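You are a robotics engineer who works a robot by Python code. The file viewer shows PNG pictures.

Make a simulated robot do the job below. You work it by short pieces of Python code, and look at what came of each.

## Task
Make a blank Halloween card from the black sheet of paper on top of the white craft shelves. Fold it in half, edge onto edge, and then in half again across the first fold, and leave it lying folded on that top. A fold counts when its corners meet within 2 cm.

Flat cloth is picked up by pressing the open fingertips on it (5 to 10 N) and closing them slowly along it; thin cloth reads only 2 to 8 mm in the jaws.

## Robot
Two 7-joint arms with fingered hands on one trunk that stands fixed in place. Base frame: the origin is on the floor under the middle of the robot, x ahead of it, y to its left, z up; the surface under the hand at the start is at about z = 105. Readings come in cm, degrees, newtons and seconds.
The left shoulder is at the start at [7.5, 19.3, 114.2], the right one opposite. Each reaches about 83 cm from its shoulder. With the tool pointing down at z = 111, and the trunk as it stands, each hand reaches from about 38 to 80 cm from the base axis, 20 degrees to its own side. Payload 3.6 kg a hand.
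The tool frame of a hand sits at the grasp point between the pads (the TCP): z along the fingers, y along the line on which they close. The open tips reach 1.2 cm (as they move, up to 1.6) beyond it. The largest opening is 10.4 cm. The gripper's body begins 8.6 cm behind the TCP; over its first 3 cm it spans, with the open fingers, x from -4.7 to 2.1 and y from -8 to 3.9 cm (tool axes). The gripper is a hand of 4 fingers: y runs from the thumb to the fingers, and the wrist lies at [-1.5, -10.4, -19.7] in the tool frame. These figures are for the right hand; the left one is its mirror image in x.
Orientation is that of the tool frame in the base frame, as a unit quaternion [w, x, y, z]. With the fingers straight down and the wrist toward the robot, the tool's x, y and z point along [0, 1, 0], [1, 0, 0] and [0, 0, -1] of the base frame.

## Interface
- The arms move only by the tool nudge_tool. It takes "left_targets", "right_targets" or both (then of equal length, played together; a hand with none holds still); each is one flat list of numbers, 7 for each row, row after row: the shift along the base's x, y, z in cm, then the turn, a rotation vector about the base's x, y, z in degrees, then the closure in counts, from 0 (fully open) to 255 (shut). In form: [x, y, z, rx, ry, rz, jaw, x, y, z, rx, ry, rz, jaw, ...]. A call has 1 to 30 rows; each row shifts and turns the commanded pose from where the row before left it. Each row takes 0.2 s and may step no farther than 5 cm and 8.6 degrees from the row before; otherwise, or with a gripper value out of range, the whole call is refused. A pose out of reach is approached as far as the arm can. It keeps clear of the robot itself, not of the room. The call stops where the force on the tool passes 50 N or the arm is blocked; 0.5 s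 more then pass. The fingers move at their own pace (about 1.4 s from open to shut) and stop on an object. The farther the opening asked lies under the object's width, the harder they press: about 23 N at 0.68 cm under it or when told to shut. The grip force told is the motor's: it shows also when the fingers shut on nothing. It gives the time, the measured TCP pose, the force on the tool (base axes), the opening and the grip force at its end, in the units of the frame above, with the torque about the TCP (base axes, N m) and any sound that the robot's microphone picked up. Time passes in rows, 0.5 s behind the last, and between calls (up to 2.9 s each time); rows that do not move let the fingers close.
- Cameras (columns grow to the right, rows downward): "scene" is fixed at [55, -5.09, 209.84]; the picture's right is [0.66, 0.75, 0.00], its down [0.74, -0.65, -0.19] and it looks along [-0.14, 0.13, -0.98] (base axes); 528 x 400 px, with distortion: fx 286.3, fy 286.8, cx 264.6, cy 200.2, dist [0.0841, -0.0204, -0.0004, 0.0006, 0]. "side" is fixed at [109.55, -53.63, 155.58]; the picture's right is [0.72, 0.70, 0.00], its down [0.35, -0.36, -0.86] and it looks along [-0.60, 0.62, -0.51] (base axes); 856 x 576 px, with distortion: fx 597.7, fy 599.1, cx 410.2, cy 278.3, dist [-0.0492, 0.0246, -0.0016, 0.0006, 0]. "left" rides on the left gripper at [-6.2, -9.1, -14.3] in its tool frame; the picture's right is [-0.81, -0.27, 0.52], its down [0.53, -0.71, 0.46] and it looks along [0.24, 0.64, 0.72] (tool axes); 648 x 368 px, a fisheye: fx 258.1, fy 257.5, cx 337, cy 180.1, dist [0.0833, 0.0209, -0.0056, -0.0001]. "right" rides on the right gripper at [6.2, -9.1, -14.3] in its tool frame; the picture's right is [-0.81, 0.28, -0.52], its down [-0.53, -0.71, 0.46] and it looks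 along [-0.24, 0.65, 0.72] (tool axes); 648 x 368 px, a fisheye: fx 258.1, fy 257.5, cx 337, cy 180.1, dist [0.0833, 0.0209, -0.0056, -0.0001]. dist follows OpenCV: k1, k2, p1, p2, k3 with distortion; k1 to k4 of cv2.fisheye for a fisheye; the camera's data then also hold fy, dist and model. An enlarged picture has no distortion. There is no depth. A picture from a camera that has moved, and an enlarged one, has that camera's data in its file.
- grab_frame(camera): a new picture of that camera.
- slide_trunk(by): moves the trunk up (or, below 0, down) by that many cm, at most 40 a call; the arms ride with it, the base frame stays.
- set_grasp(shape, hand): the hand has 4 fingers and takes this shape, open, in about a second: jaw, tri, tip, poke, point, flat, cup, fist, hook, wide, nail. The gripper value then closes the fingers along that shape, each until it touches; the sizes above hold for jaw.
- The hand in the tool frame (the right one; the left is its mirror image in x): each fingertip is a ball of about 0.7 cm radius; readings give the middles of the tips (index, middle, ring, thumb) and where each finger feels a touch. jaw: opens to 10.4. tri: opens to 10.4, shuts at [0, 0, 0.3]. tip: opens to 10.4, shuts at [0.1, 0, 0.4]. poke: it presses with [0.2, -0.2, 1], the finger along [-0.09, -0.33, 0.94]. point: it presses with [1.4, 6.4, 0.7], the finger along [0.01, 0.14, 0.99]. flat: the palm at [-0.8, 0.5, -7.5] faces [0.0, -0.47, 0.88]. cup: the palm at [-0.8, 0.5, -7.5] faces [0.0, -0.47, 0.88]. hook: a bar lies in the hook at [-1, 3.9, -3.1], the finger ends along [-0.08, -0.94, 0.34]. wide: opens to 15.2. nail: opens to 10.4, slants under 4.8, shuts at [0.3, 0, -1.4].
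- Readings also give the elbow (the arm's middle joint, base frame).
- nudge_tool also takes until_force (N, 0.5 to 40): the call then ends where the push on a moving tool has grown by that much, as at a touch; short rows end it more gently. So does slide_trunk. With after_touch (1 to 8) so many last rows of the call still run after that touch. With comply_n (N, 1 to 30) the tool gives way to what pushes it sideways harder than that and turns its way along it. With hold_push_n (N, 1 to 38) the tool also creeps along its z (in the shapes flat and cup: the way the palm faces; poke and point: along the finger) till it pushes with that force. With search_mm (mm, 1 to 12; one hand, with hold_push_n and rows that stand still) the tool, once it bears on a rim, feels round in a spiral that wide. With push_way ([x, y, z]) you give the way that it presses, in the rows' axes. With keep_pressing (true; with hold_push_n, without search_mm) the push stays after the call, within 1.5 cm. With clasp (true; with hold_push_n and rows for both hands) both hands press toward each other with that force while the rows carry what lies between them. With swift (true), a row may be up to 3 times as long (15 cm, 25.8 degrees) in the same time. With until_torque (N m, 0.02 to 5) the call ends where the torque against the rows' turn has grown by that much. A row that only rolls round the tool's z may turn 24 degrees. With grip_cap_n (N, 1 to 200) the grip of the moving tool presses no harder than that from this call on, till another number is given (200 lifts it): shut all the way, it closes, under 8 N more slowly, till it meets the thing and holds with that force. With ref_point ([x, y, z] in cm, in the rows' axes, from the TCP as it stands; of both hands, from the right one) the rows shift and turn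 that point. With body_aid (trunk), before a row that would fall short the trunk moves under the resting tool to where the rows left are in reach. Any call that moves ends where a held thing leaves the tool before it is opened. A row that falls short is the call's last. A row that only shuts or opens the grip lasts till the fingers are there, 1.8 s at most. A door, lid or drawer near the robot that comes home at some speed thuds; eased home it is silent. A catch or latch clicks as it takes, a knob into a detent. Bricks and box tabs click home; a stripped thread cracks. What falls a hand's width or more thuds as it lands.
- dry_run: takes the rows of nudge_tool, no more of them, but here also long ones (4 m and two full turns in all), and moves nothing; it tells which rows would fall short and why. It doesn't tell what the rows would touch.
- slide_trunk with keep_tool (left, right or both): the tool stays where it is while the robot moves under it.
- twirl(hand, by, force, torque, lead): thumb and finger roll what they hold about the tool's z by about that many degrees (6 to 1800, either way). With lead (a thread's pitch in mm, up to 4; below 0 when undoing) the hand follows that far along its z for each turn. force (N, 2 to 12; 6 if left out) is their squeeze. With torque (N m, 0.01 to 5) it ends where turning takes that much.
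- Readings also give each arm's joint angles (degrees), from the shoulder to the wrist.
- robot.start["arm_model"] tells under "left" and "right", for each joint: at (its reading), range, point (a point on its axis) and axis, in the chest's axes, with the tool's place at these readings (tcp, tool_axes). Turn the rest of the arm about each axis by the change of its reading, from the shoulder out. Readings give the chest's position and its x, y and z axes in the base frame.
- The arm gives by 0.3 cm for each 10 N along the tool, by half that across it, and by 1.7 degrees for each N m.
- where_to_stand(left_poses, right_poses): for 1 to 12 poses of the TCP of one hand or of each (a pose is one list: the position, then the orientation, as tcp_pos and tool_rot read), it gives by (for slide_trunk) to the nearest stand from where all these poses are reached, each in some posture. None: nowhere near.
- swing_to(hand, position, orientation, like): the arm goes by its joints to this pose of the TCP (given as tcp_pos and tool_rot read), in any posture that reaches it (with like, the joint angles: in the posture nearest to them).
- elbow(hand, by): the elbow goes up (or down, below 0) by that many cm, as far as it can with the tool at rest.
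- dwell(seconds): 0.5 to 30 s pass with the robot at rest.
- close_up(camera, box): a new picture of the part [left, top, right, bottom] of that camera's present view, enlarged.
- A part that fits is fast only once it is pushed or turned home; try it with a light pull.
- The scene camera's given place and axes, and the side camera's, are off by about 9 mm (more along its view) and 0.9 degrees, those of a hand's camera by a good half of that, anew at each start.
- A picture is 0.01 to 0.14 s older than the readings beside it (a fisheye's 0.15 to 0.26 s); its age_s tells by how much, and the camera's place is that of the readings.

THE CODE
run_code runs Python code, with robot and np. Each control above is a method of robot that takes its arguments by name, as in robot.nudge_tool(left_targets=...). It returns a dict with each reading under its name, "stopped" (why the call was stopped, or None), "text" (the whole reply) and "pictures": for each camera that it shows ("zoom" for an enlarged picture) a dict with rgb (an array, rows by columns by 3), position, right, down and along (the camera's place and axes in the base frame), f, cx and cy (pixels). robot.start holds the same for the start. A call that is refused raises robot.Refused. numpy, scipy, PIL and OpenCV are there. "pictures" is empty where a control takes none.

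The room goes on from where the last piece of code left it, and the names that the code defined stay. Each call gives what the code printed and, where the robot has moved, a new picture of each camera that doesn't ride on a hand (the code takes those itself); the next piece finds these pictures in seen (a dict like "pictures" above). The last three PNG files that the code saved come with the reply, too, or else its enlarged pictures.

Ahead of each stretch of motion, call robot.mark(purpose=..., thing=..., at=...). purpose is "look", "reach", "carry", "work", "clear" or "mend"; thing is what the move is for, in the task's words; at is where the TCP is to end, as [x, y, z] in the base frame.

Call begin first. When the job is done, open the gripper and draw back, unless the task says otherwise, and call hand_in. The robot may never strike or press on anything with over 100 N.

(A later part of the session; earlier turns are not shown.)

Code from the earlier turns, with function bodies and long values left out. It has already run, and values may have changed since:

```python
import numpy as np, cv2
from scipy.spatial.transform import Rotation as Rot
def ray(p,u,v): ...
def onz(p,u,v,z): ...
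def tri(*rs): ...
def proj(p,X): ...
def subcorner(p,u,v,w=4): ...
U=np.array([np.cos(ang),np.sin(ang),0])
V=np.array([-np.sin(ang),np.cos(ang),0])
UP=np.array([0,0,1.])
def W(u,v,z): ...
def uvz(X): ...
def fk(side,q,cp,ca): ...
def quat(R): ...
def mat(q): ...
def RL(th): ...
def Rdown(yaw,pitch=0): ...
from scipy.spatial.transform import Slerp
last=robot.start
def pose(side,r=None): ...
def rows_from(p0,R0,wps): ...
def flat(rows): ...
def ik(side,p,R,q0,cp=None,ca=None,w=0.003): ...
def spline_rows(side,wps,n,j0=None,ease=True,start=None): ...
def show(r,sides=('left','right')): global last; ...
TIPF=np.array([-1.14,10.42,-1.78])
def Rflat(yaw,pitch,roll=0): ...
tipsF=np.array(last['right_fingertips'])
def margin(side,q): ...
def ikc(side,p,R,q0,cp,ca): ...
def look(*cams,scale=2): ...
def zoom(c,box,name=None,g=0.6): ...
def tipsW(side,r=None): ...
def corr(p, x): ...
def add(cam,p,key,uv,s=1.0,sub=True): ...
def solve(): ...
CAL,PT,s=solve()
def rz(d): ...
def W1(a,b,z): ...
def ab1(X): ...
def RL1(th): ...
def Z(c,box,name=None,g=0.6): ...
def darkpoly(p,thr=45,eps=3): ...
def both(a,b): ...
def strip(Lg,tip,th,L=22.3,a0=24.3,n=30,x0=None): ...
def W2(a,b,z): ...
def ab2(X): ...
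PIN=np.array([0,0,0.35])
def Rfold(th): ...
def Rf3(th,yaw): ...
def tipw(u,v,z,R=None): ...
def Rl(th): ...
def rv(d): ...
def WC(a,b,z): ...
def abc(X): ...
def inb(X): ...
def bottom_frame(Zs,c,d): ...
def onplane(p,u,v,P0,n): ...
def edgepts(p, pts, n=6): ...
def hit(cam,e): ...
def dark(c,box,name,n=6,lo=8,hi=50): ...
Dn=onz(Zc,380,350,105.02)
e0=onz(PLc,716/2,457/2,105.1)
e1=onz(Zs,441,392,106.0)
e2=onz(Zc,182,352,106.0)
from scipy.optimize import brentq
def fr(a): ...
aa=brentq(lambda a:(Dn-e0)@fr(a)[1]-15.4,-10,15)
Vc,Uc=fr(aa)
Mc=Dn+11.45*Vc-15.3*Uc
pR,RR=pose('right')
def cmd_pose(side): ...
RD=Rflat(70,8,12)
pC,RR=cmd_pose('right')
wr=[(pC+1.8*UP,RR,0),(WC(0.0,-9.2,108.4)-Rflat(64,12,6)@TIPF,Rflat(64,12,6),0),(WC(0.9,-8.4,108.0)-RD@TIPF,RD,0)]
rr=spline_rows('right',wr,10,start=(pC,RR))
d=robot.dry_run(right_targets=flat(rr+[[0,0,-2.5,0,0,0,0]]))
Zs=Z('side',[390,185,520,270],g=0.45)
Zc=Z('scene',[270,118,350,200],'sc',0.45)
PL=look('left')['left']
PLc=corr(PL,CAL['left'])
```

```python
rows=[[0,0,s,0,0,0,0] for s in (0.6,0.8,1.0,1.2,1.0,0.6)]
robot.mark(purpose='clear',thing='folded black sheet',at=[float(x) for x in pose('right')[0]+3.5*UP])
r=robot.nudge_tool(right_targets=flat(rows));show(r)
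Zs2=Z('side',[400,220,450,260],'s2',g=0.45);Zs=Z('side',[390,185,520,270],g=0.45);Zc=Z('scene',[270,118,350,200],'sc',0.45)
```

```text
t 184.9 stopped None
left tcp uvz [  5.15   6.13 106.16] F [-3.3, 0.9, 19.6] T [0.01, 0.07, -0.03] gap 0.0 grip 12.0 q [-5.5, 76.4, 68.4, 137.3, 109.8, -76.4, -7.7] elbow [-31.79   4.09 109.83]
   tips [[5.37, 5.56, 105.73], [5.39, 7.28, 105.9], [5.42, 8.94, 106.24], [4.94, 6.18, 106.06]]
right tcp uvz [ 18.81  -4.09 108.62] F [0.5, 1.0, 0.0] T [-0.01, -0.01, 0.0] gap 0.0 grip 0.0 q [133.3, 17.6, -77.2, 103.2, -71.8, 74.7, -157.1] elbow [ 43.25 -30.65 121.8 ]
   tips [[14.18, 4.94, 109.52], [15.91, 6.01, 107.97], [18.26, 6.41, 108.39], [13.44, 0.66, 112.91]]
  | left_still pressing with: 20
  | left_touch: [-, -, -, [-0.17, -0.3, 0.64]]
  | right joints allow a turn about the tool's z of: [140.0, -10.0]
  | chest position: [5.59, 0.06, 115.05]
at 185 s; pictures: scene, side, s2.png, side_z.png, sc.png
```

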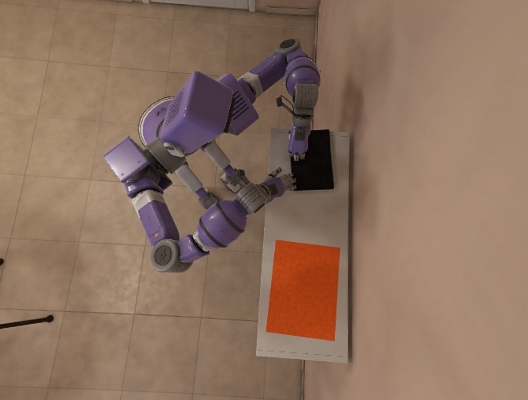

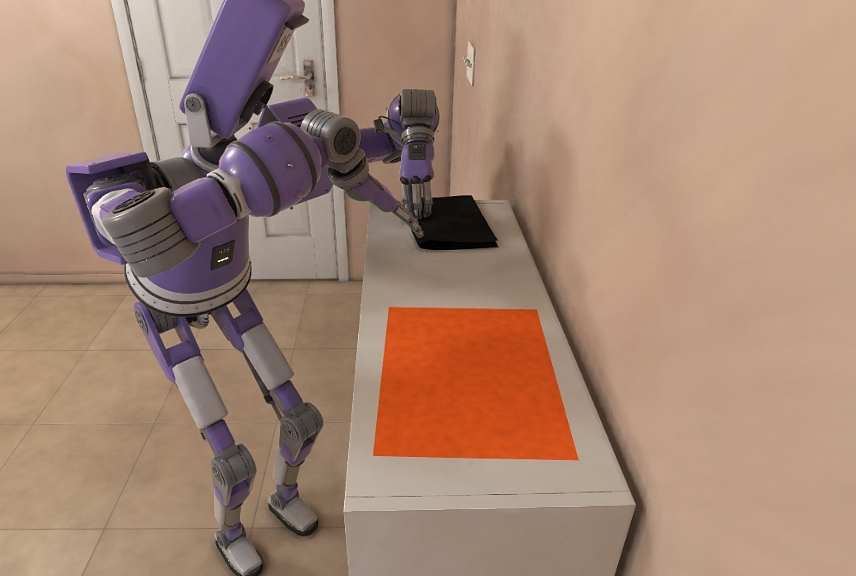

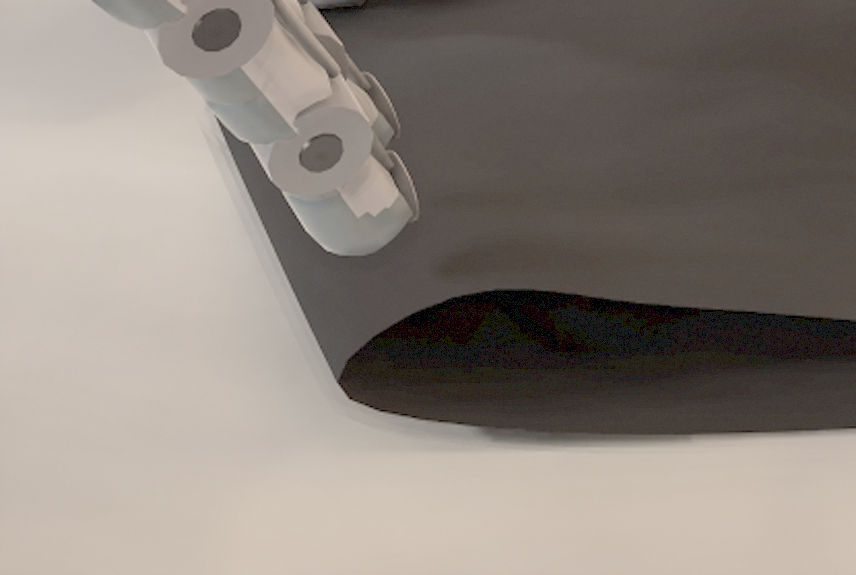

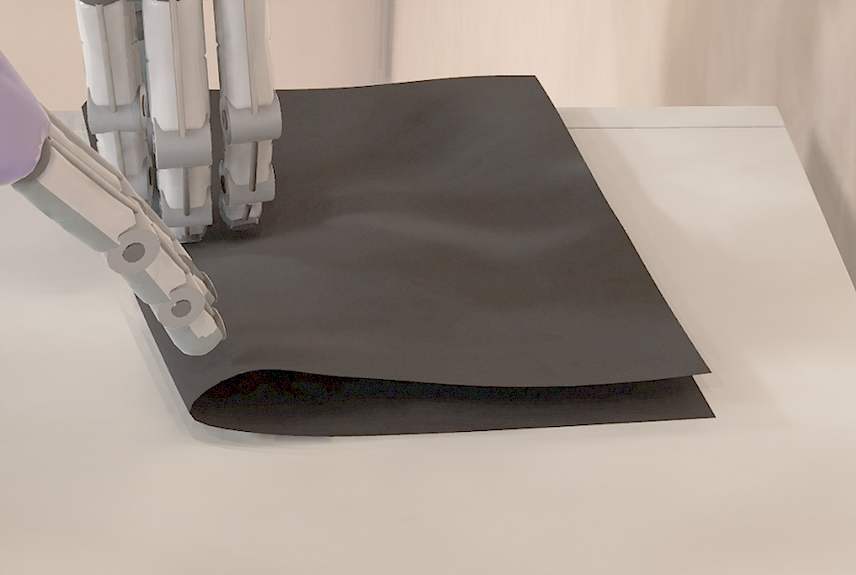

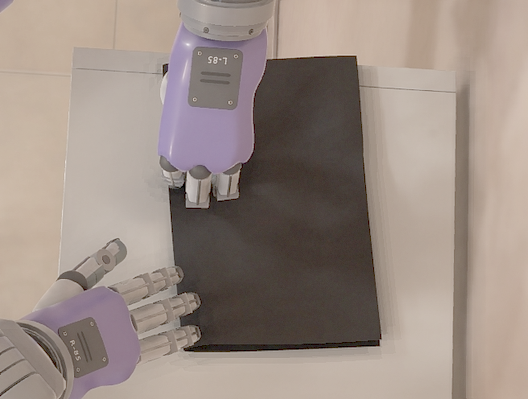

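```python
pL,RLc=pose('left')
ss=np.array([0.06,0.12,0.16,0.17,0.17,0.16,0.11,0.05])
rows=[[0]*6+[255]]*3+[list(s*(-5.0*U+0.9*V))+[0,0,-4*s,255] for s in ss]
d=robot.dry_run(left_targets=flat(rows));print(d['text'])
if d['text'].startswith('every row'):
    robot.mark(purpose='carry',thing='folded black sheet: slide its edge over the end',at=[float(x) for x in pL-5*U+0.9*V])
    r=robot.nudge_tool(left_targets=flat(rows),hold_push_n=7,push_way=[0,0,-1]);show(r)
    Zs=Z('side',[390,175,520,260],g=0.45);Zc=Z('scene',[270,110,350,192],'sc',0.45);PL=look('left')['left'];PLc=corr(PL,CAL['left'])
```

```text
every row is in reach
left fingertips at the last pose, as now bent (base frame): [[30.7, 30.1, 104.8], [32.0, 31.3, 105.0], [33.2, 32.4, 105.4], [31.0, 31.0, 105.1]]
t 188.1 stopped None
left tcp uvz [  0.4    7.02 106.23] F [0.2, -1.9, 7.1] T [-0.04, 0.01, -0.02] gap 0.0 grip 12.4 q [-3.3, 68.3, 72.4, 133.8, 115.5, -87.4, -18.7] elbow [-32.8    1.9  106.16]
   tips [[0.65, 6.41, 105.83], [0.72, 8.15, 105.97], [0.87, 9.81, 106.31], [0.19, 7.09, 106.13]]
right tcp uvz [ 18.69  -4.05 108.51] F [-0.1, -0.5, 0.1] T [0.01, 0.01, 0.0] gap 0.0 grip 0.1 q [133.3, 17.6, -77.2, 103.2, -71.8, 74.7, -157.1] elbow [ 43.25 -30.65 121.8 ]
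   tips [[14.07, 4.99, 109.41], [15.71, 6.34, 108.1], [18.15, 6.45, 108.26], [13.33, 0.71, 112.8]]
  | left joints allow a turn about the tool's z of: [180.0, -20.0]
  | chest position: [5.78, -0.07, 115.12]
at 190 s; pictures: scene, side, side_z.png, sc.png, left.png
```

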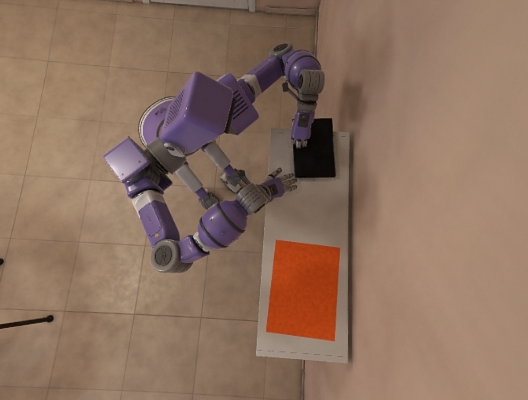

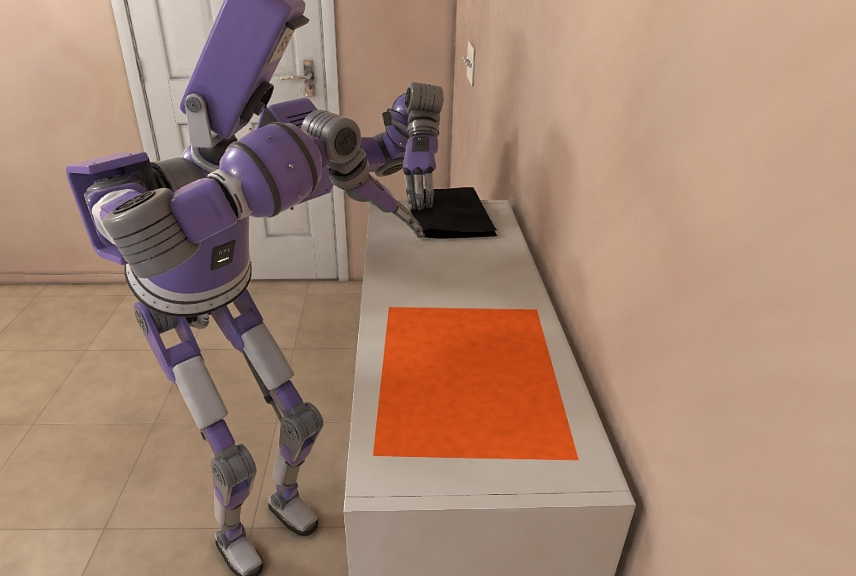

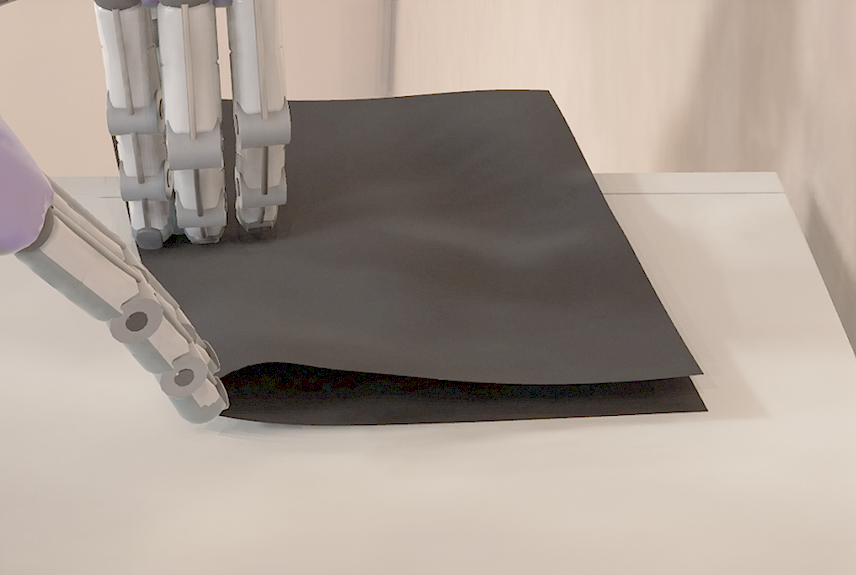

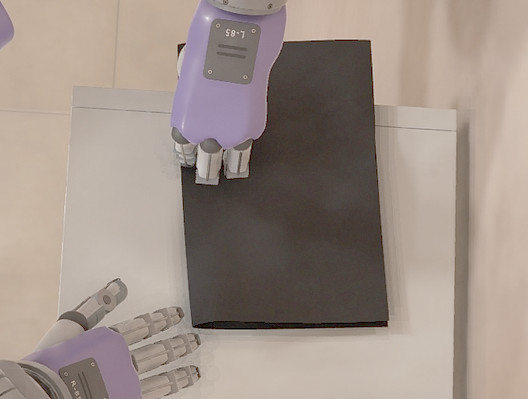

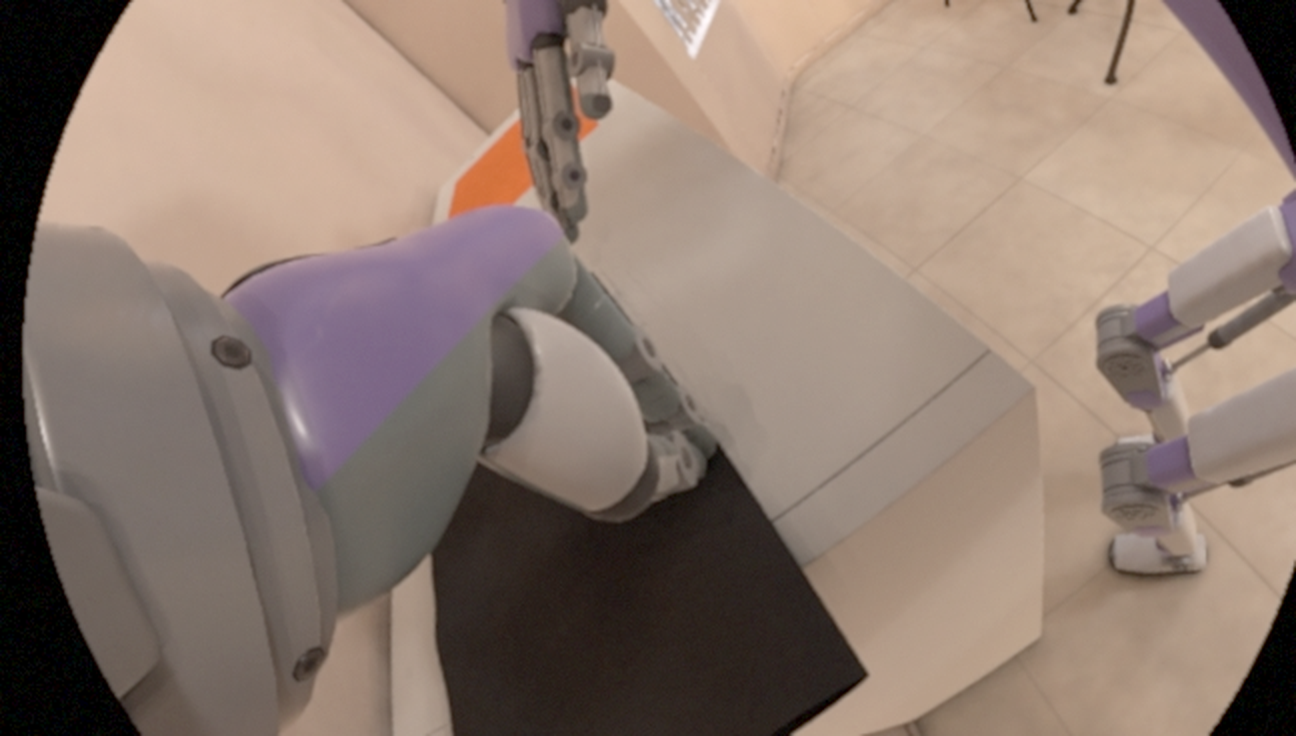

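```python
Dn=onz(Zs,708,411,105.02);e0=onz(PLc,718/2,455/2,105.1)
aa=brentq(lambda a:(Dn-e0)@fr(a)[1]-15.4,-10,15);Vc,Uc=fr(aa);Mc=Dn+11.45*Vc-15.3*Uc;Mc[2]=0
print(aa,uvz(Mc),uvz(Dn),uvz(onz(Zc,388,326,105.02)),'left edge',uvz(WC(7.6,11.45,0)))
def RLy(th): return rz(aa)@RL(th)
pC,RLc=cmd_pose('left');pR,RR=pose('right')
wl=[(pC+3.0*UP,RLc,255),(WC(4,5,112.5),Slerp([0,1],Rot.from_matrix([RLc,RLy(35)]))(0.2).as_matrix(),215),(WC(6.8,12,112),Slerp([0,1],Rot.from_matrix([RLc,RLy(35)]))(0.65).as_matrix(),130),(WC(7.1,14.2,107.6),RLy(35),80)]
lr=spline_rows('left',wl,18,j0=255,start=(pC,RLc))
IDXF=np.array([1.14,9.35,-2.24])
for yaw,pitch,roll in [(62,12,-10),(66,14,-10),(70,16,-10)]:
    RH2=Rflat(yaw,pitch,roll)
    wr=[(WC(1.0,-8,109.8)-Rflat(68,10,2)@IDXF,Rflat(68,10,2),0),(WC(1.1,-1.3,109.0)-RH2@IDXF,RH2,0)]
    rr=[[0]*7]*4+spline_rows('right',wr,14)
    print(yaw,pitch,abc(WC(1.1,-1.3,105.7)+(tipsF-IDXF)@RH2.T).round(1).tolist())
    print(robot.dry_run(left_targets=flat(lr+[[0]*6+[80]]*3),right_targets=flat(rr+[[0,0,-3.8,0,0,0,0],list(-3*Uc-1.0*Vc+0.8*UP)+[0,0,0,0],list(-1*Uc-3*Vc+3*UP)+[0,0,0,0]]))['text'].split('\n')[0])
```

```text
0.9410690263915479 [2.38 6.06 0.  ] [ 13.57  21.55 105.02] [ 13.43  21.61 105.02] left edge [-9.2  13.48  0.  ]
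62 12 [[1.1, -1.3, 105.7], [2.6, -3.4, 105.4], [2.2, -5.4, 106.3], [-3.5, 1.8, 108.0]]
every row is in reach
66 14 [[1.1, -1.3, 105.7], [2.7, -3.3, 105.4], [2.5, -5.4, 106.3], [-3.6, 1.6, 108.1]]
every row is in reach
70 16 [[1.1, -1.3, 105.7], [2.8, -3.2, 105.4], [2.7, -5.3, 106.3], [-3.7, 1.3, 108.2]]
every row is in reach
at 194 s; pictures: scene, side
```

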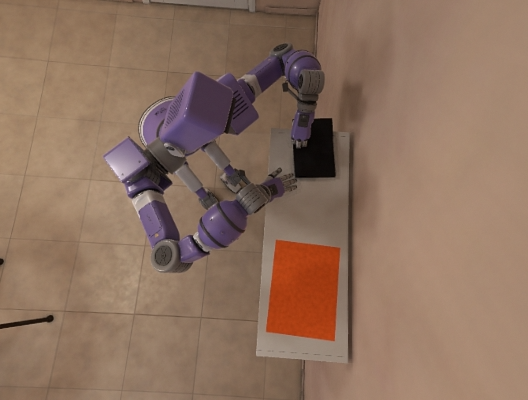

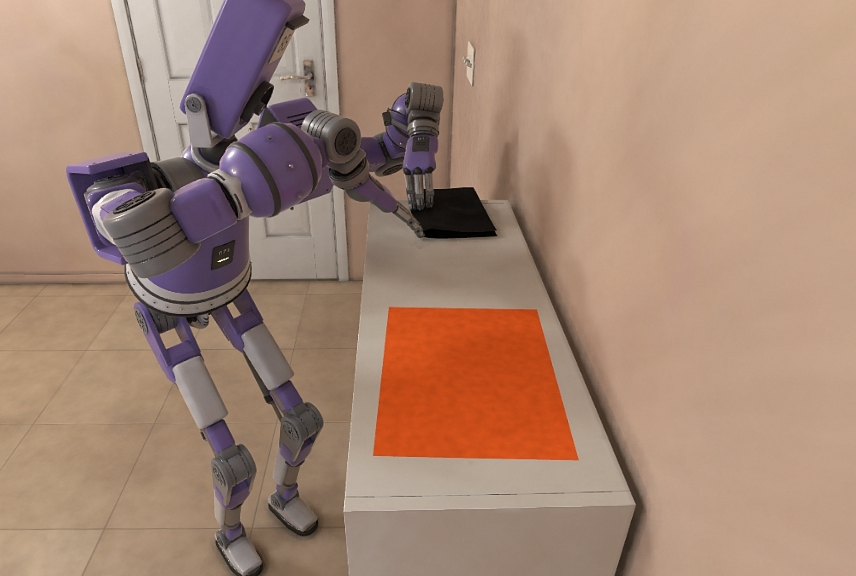

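```python
RH2=Rflat(63,12,-13)
wr=[(WC(1.0,-8,110.0)-Rflat(68,10,2)@IDXF,Rflat(68,10,2),0),(WC(1.1,-1.3,109.3)-RH2@IDXF,RH2,0)]
rr=[[0]*7]*4+spline_rows('right',wr,14)
d=robot.dry_run(left_targets=flat(lr+[[0]*6+[80]]*3),right_targets=flat(rr+[[0,0,-4,0,0,0,0],list(-3*Uc-1.0*Vc+0.8*UP)+[0,0,0,0],list(-1*Uc-3*Vc+3*UP)+[0,0,0,0]]));print(d['text'])
if d['text'].startswith('every row'):
    robot.mark(purpose='reach',thing='left edge of the folded black sheet',at=[float(x) for x in wl[-1][0]])
    r=robot.nudge_tool(left_targets=flat(lr),right_targets=flat(rr));show(r)
    Zs=Z('side',[390,165,520,250],g=0.45);Zc=Z('scene',[270,105,350,187],'sc',0.45);PL=look('left')['left'];PLc=corr(PL,CAL['left'])
```

```text
right hand would fall short: row 19 (row 19: the arm would meet the other arm; short by 0.7 cm and 0.0 degrees; another posture of the arm reaches the last pose; with body_aid the robot looks for a place from which the rows are in reach)
left fingertips at the last pose, as now bent (base frame): [[26.2, 42.5, 107.6], [27.1, 43.9, 107.5], [28.1, 45.3, 107.6], [26.2, 43.4, 107.3]]
right fingertips at the last pose, as now bent (base frame): [[34.1, 23.3, 109.3], [36.6, 22.8, 109.0], [38.0, 21.2, 110.2], [29.4, 21.6, 111.5]]
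at 196 s; pictures: scene, side
```

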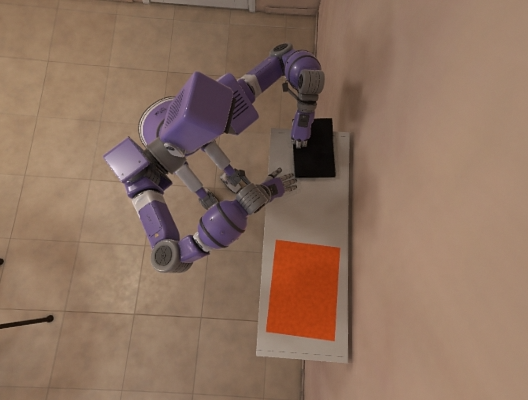

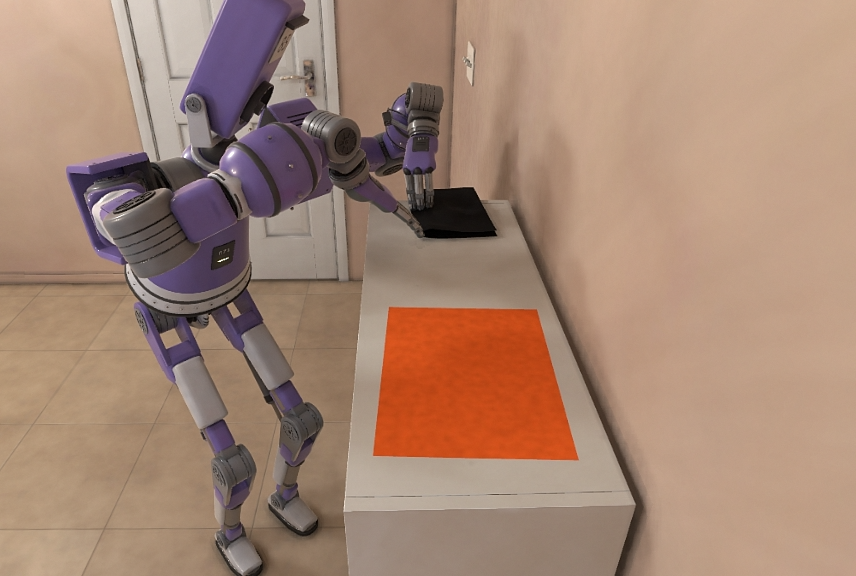

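```python
def arc2(a0,Rf):
    pts=[(9.3,1.5,28),(8.6,3.8,45),(6.5,6.6,65),(3.3,8.3,88),(-0.5,8.5,110),(-3.8,7.4,130),(-6.2,5.6,146),(-8.6,3.6,152)]
    return [(WC(a0,b,105+h)-Rf(t)@PIN,Rf(t),255) for b,h,t in pts]
fw=arc2(7.1,RLy)
for yaw,pitch,roll in [(68,15,-12),(72,18,-13),(66,20,-14)]:
    RH2=Rflat(yaw,pitch,roll)
    wr=[(WC(1.0,-8,110.0)-Rflat(69,11,2)@IDXF,Rflat(69,11,2),0),(WC(1.1,-1.3,109.3)-RH2@IDXF,RH2,0)]
    rr=[[0]*7]*4+spline_rows('right',wr,14)
    L2=lr+[[0]*6+[80]]+rows_from(wl[-1][0],wl[-1][1],fw[:-1])+[[0]*6+[255]]*2+rows_from(fw[-2][0],fw[-2][1],fw[-1:])
    R2_=rr+[[0,0,-4,0,0,0,0]]+[[0]*7]*7+[list(-3*Uc-1.5*Vc+0.8*UP)+[0,0,0,0],list(-1*Uc-3*Vc+3*UP)+[0,0,0,0]]+[[0]*7]
    print(yaw,pitch,abc(WC(1.1,-1.3,105.7)+(tipsF-IDXF)@RH2.T).round(1).tolist(),len(L2),len(R2_))
    print(robot.dry_run(left_targets=flat(L2),right_targets=flat(R2_))['text'].split('\n')[:-2])
```

```text
68 15 [[1.1, -1.3, 105.7], [2.8, -3.2, 105.5], [2.6, -5.3, 106.5], [-3.7, 1.5, 108.0]] 29 29
['every row is in reach']
72 18 [[1.1, -1.3, 105.7], [2.9, -3.1, 105.5], [2.9, -5.2, 106.5], [-3.7, 1.3, 108.1]] 29 29
['every row is in reach']
66 20 [[1.1, -1.3, 105.7], [2.6, -3.3, 105.5], [2.4, -5.3, 106.6], [-3.3, 1.9, 108.2]] 29 29
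['every row is in reach']
at 199 s; pictures: scene, side
```

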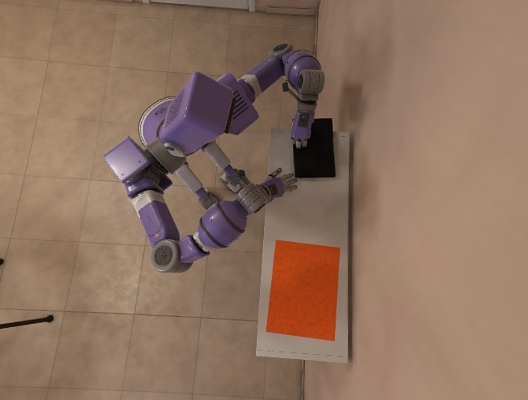

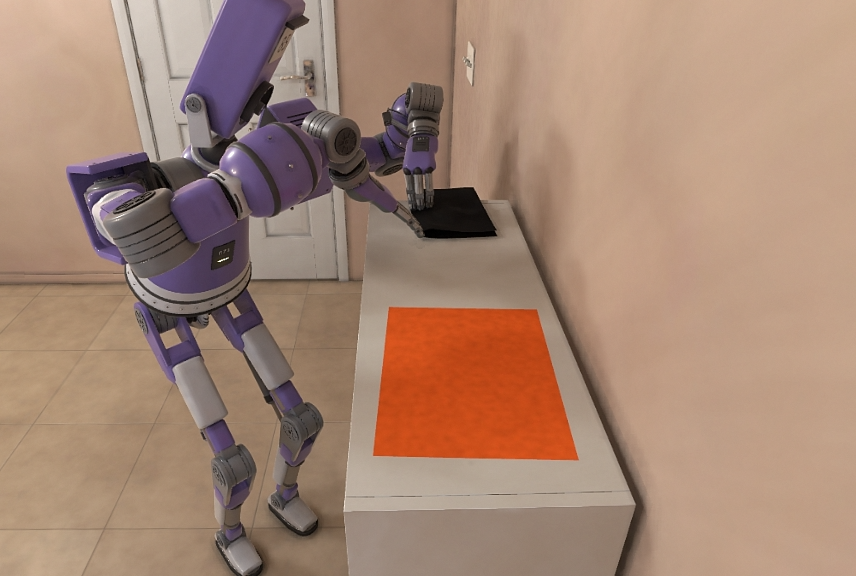

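```python
RH2=Rflat(68,15,-12)
wr=[(WC(1.0,-8,110.0)-Rflat(69,11,2)@IDXF,Rflat(69,11,2),0),(WC(1.1,-1.3,109.3)-RH2@IDXF,RH2,0)]
rr=[[0]*7]*4+spline_rows('right',wr,14)
robot.mark(purpose='reach',thing='left edge of the folded black sheet',at=[float(x) for x in wl[-1][0]])
r=robot.nudge_tool(left_targets=flat(lr),right_targets=flat(rr));show(r)
Zs=Z('side',[390,165,520,250],g=0.45);Zc=Z('scene',[270,105,350,187],'sc',0.45);PL=look('left')['left'];PLc=corr(PL,CAL['left'])
```

```text
t 204.2 stopped None
left tcp uvz [-11.9   12.83 107.75] F [0.0, 0.2, 0.0] T [-0.01, 0.01, -0.01] gap 7.03 grip 0.0 q [12.7, 35.2, 82.4, 107.9, 131.3, -95.8, -43.0] elbow [-27.97  -6.7   91.45]
   tips [[-9.03, 12.32, 111.0], [-9.22, 13.93, 111.08], [-9.55, 15.66, 111.3], [-14.12, 12.81, 103.98]]
right tcp uvz [  8.05  -1.57 109.69] F [-0.3, -0.4, -0.1] T [-0.02, -0.01, 0.0] gap 0.0 grip 0.1 q [152.5, -7.0, -82.4, 99.6, -80.8, 78.4, -139.2] elbow [ 31.13 -23.44 131.14]
   tips [[3.39, 7.49, 109.4], [5.41, 8.9, 108.98], [7.58, 8.93, 110.12], [1.38, 2.98, 111.84]]
  | left joints allow a turn about the tool's z of: [120.0, -220.0]
  | right joints allow a turn about the tool's z of: [0.0, -30.0]
  | chest position: [5.8, -0.02, 115.2]
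at 204 s; pictures: scene, side, side_z.png, sc.png, left.png
```

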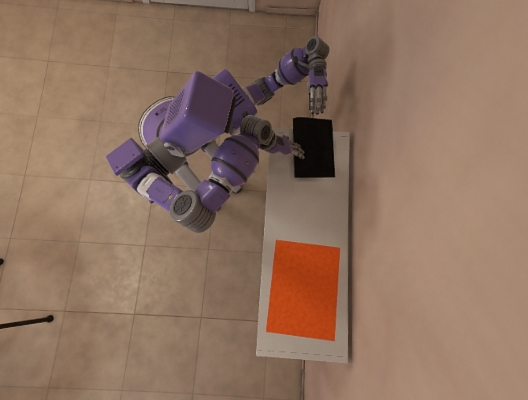

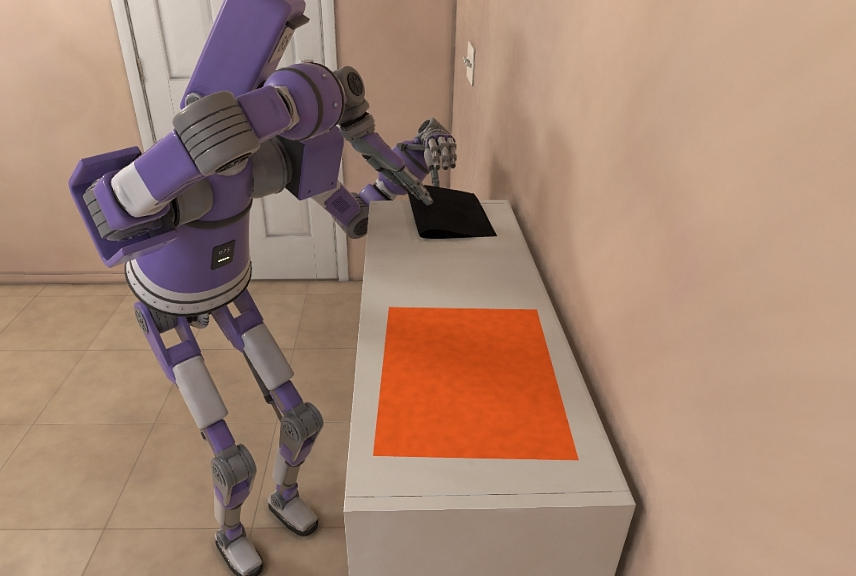

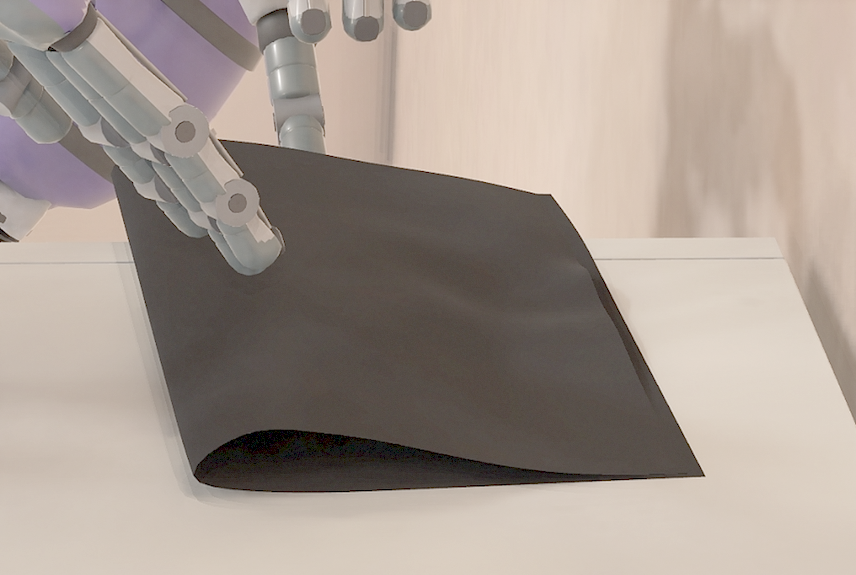

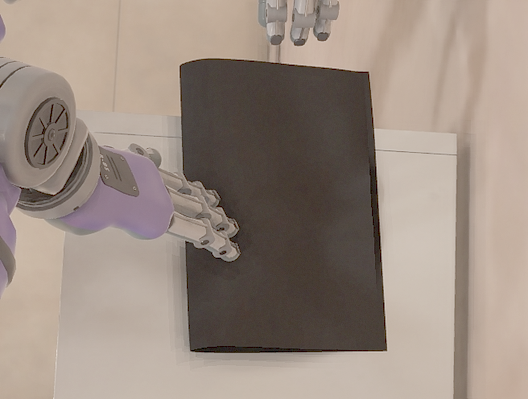

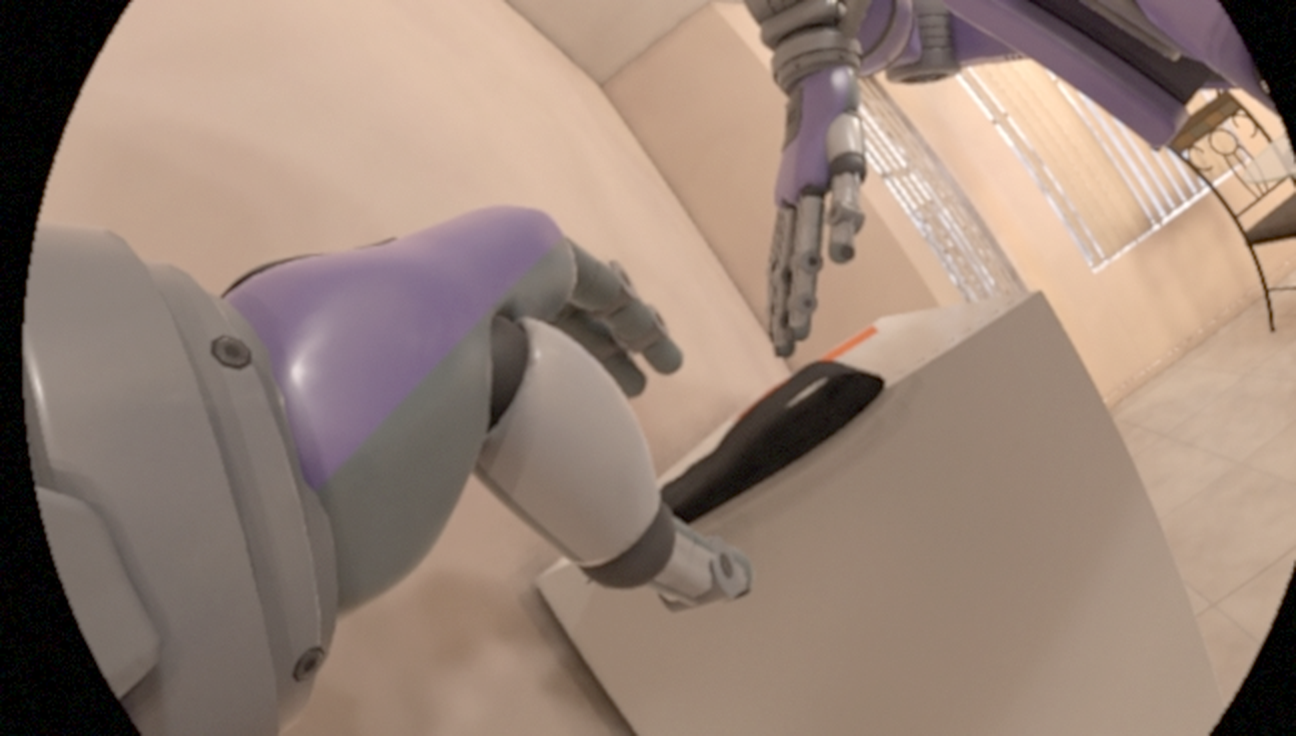

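```python
Dn=onz(Zs,*subcorner(Zs,705,476),105.02);Cn,e=tri(ray(Zs,551,195),ray(Zc,369,72));print(uvz(Dn),uvz(Cn),e,np.linalg.norm(Cn-Dn))
Vc=Cn-Dn;Vc[2]=0;Vc/=np.linalg.norm(Vc);Uc=np.cross(Vc,UP);Mc=Dn+11.45*Vc-15.3*Uc;Mc[2]=0
aa=np.degrees(np.arctan2(-Vc@V,-Vc@U));print(aa,uvz(Mc))
print('apexes',abc(tri(ray(Zs,193,476),ray(Zc,191,351))[0]),abc(tri(ray(PLc,884/2,383/2),ray(Zc,180,67))[0]))
t=abc(tipsW('right'));print(t)
sh=(1.1-t[0,0])*Uc+(-1.25-t[0,1])*Vc
robot.mark(purpose='work',thing='folded black sheet: hold it down at the second fold line',at=[float(x) for x in pose('right')[0]+sh-3.6*UP])
r=robot.nudge_tool(right_targets=flat([list(sh/3-0.5*UP)+[0,0,0,0]]*3+[[0,0,-0.45,0,0,0,0]]*3+[[0,0,-0.15,0,0,0,0]]*8),until_force=4);show(r,['right'])
r=robot.nudge_tool(right_targets=flat([[0]*7]*4),hold_push_n=10,push_way=[0,0,-1],keep_pressing=True);show(r,['right']);print(abc(tipsW('right')))
Zs=Z('side',[390,165,520,250],g=0.45);Zc=Z('scene',[270,105,350,187],'sc',0.45);PL=look('left')['left'];PLc=corr(PL,CAL['left'])
```

```text
[ 13.55  21.49 105.02] [ -9.48  20.63 104.41] [0.007453649942485148, 0.007453649942495013] 23.062827851448684
2.127012313649945 [2.68 5.77 0.  ]
apexes [  0.33 -11.4  105.75] [  0.16  11.66 105.58]
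[[  1.69  -0.78 109.4 ]
 [  3.02  -2.84 108.98]
 [  2.97  -5.01 110.12]
 [ -2.74   1.4  111.84]]
t 207.8 stopped stopped in row 14 (right hand): the force on the tool changed by as much as was asked; the commanded pose now lies on the row's line, as far along as the tool got
right tcp uvz [  8.46  -2.03 106.19] F [-0.4, 1.0, 3.3] T [0.26, -0.1, 0.03] gap 0.0 grip 0.0 q [151.3, -6.0, -86.4, 105.3, -84.8, 74.0, -134.9] elbow [ 32.04 -23.42 130.48]
   tips [[3.82, 7.04, 106.08], [5.85, 8.64, 105.68], [8.01, 8.46, 106.82], [1.8, 2.49, 108.44]]
  | right joints allow a turn about the tool's z of: [0.0, -30.0]
  | chest position: [5.75, -0.04, 115.09]
  | stopped in row 14 (right hand): the force on the tool changed by as much as was asked; the commanded pose now lies on the row's line, as far along as the tool got
t 209.1 stopped None
right tcp uvz [  8.45  -1.99 105.83] F [0.0, -0.7, 6.8] T [0.63, -0.32, -0.02] gap 0.0 grip 0.0 q [151.2, -5.9, -86.7, 106.0, -85.8, 73.4, -134.1] elbow [ 32.22 -23.32 130.11]
   tips [[3.77, 7.06, 105.8], [5.71, 8.6, 105.64], [7.95, 8.49, 106.57], [1.77, 2.48, 108.11]]
  | left_mean force: [0.06, -0.02, 0.07]
  | right_mean force: [-0.44, -0.55, 6.09]
  | right_still pressing with: 10
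  | right joints allow a turn about the tool's z of: [0.0, -30.0]
  | chest position: [5.73, -0.08, 115.09]
[[  1.25  -1.14 105.8 ]
 [  2.71  -3.14 105.64]
 [  2.52  -5.37 106.57]
 [ -3.25   1.03 108.11]]
at 209 s; pictures: scene, side, side_z.png, sc.png, left.png
```

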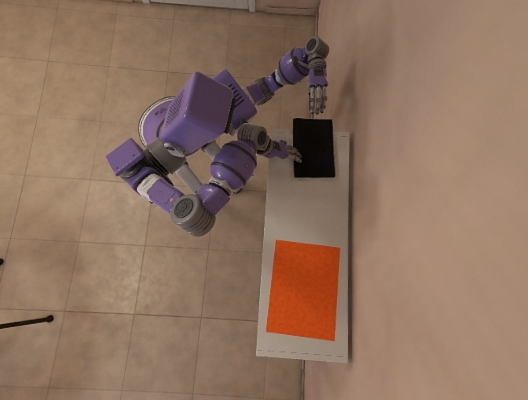

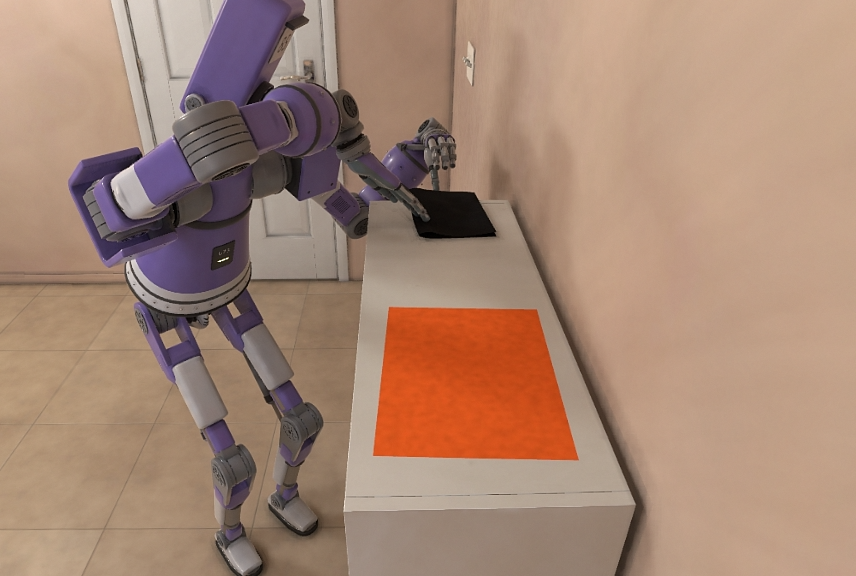

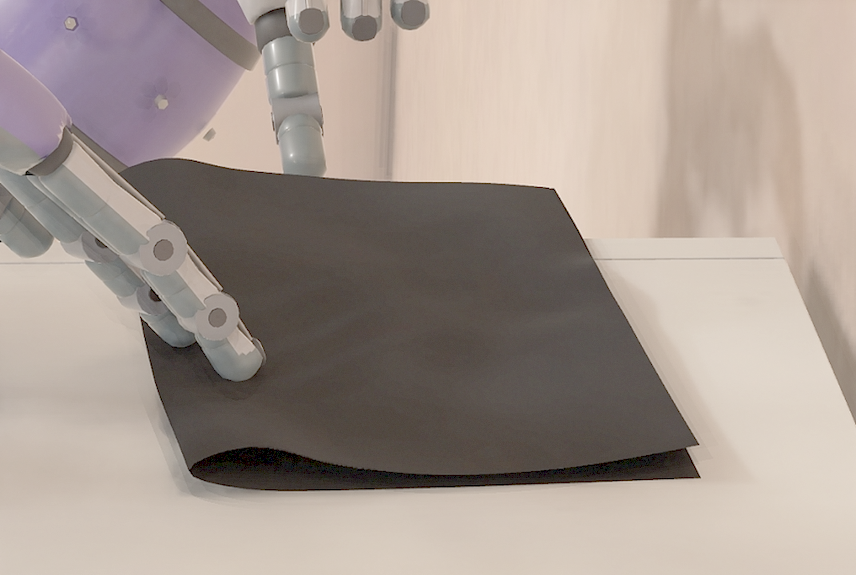

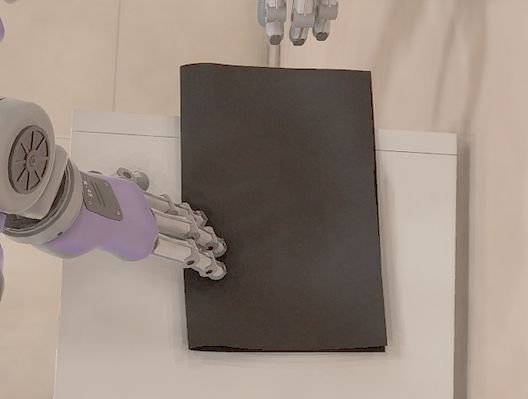

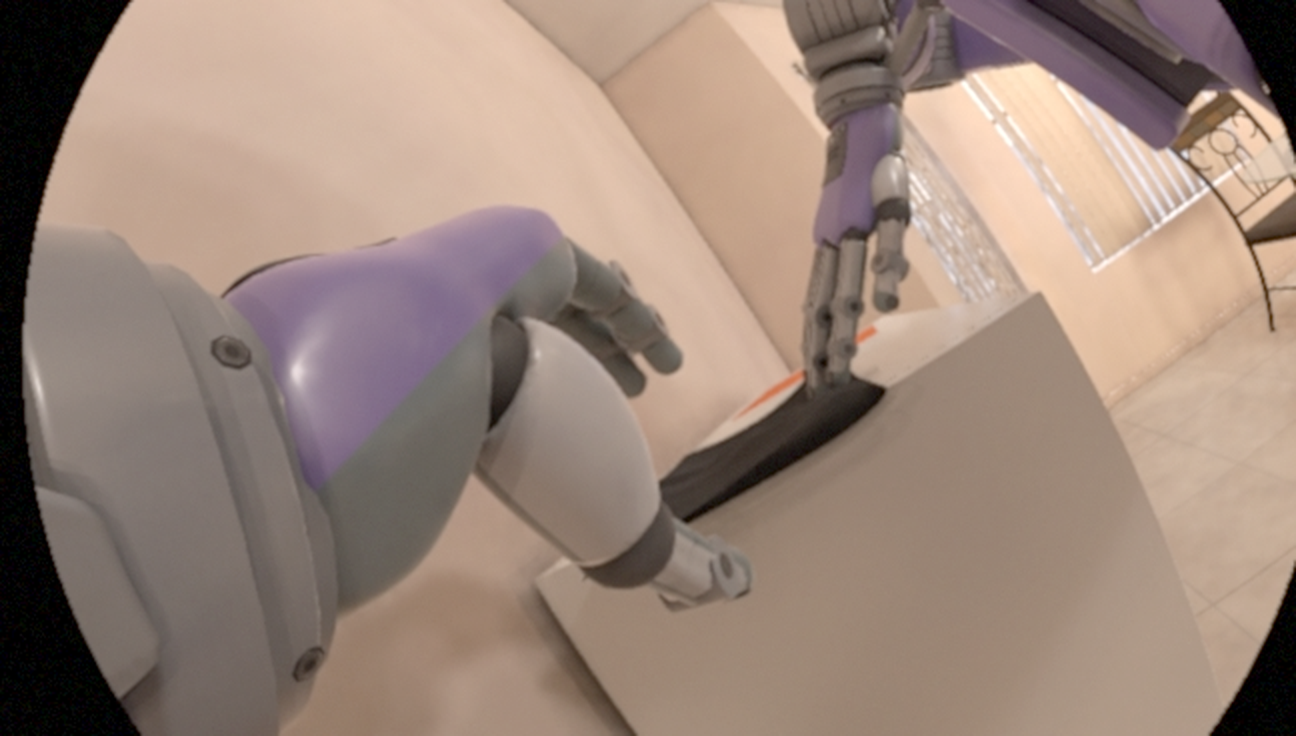

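```python
Dn=onz(Zs,*subcorner(Zs,701,477),105.02);Cn,e=tri(ray(Zs,554,188),ray(Zc,371,71));print(uvz(Dn),uvz(Cn),np.linalg.norm(Cn-Dn))
Vc=Cn-Dn;Vc[2]=0;Vc/=np.linalg.norm(Vc);Uc=np.cross(Vc,UP);Mc=Dn+11.45*Vc-15.3*Uc;Mc[2]=0
aa=np.degrees(np.arctan2(-Vc@V,-Vc@U));print(aa,uvz(Mc))
w=[(WC(7.0,11.8,106.4),RLy(30),85),(WC(7.0,8.25,106.25),RLy(28),90)]
lr=spline_rows('left',w,8,j0=80)
robot.mark(purpose='reach',thing='left edge of the folded black sheet',at=[float(x) for x in WC(7,9.95,106.3)])
r=robot.nudge_tool(left_targets=flat(lr));show(r,['left']);print(abc(tipsW('left')))
PL=look('left')['left']
if r['stopped'] is None:
    js=[110,130,150,170,190,210,230,255,255,255]
    sh=[0.2,0.25,0.25,0.25,0.25,0.25,0.2,0.05,0,0]
    r=robot.nudge_tool(left_targets=flat([list(s*Vc)+[0,0,0,j] for s,j in zip(sh,js)]),grip_cap_n=9);show(r);print(abc(tipsW('left')))
    Zs=Z('side',[390,165,520,250],g=0.45);Zc=Z('scene',[270,105,350,187],'sc',0.45);ZL=Z('left',[270,140,480,330],'lz',0.45)
```

```text
[ 13.64  21.34 105.02] [ -9.44  20.72 104.68] 23.087283759317298
1.52938294691205 [2.6  5.74 0.  ]
t 211.1 stopped None
left tcp uvz [ -5.73  12.63 106.22] F [-0.2, 0.6, 0.7] T [-0.02, 0.01, 0.02] gap 6.76 grip 0.0 q [18.2, 26.9, 73.3, 115.3, 127.5, -87.9, -45.3] elbow [-24.48  -8.03  88.  ]
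   tips [[-3.46, 12.1, 109.59], [-3.44, 13.77, 109.65], [-3.84, 15.55, 109.89], [-7.44, 12.61, 102.41]]
  | right_still pressing with: 10
  | right_touch: [-, [-0.95, 10.71, -1.36], -, -]
  | left joints allow a turn about the tool's z of: [140.0, -80.0]
  | chest position: [5.73, -0.07, 115.09]
[[  6.52   5.89 109.59]
 [  8.19   5.82 109.65]
 [  9.98   6.17 109.89]
 [  7.14   9.85 102.41]]
t 214.4 stopped None
left tcp uvz [ -7.52  12.4  106.24] F [-1.2, 0.3, 0.6] T [0.0, 0.01, 0.02] gap 0.0 grip 9.2 q [17.2, 27.4, 75.9, 113.6, 129.2, -90.0, -45.5] elbow [-24.29  -8.64  88.11]
   tips [[-6.99, 11.65, 106.34], [-6.93, 13.47, 106.39], [-7.58, 15.21, 106.24], [-7.68, 12.37, 105.14]]
right tcp uvz [  8.54  -1.91 105.77] F [0.1, 0.9, 9.2] T [0.94, -0.5, 0.04] gap 0.0 grip 0.0 q [151.0, -5.6, -86.8, 106.5, -86.6, 72.9, -133.6] elbow [ 31.93 -23.21 129.92]
   tips [[3.86, 7.14, 105.89], [5.9, 8.63, 105.6], [8.05, 8.56, 106.65], [1.87, 2.53, 108.14]]
  | left_mean force: [-0.5, 0.95, 0.67]
  | right_mean force: [0.23, 0.19, 9.97]
  | right_still pressing with: 10
  | right_touch: [-, [-0.86, 10.81, -1.45], -, -]
  | left joints allow a turn about the tool's z of: [130.0, -100.0]
  | chest position: [5.72, -0.06, 115.09]
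[[  6.17   9.43 106.34]
 [  7.99   9.32 106.39]
 [  9.74   9.92 106.24]
 [  6.9   10.1  105.14]]
at 215 s; pictures: scene, side, side_z.png, sc.png, lz.png
```

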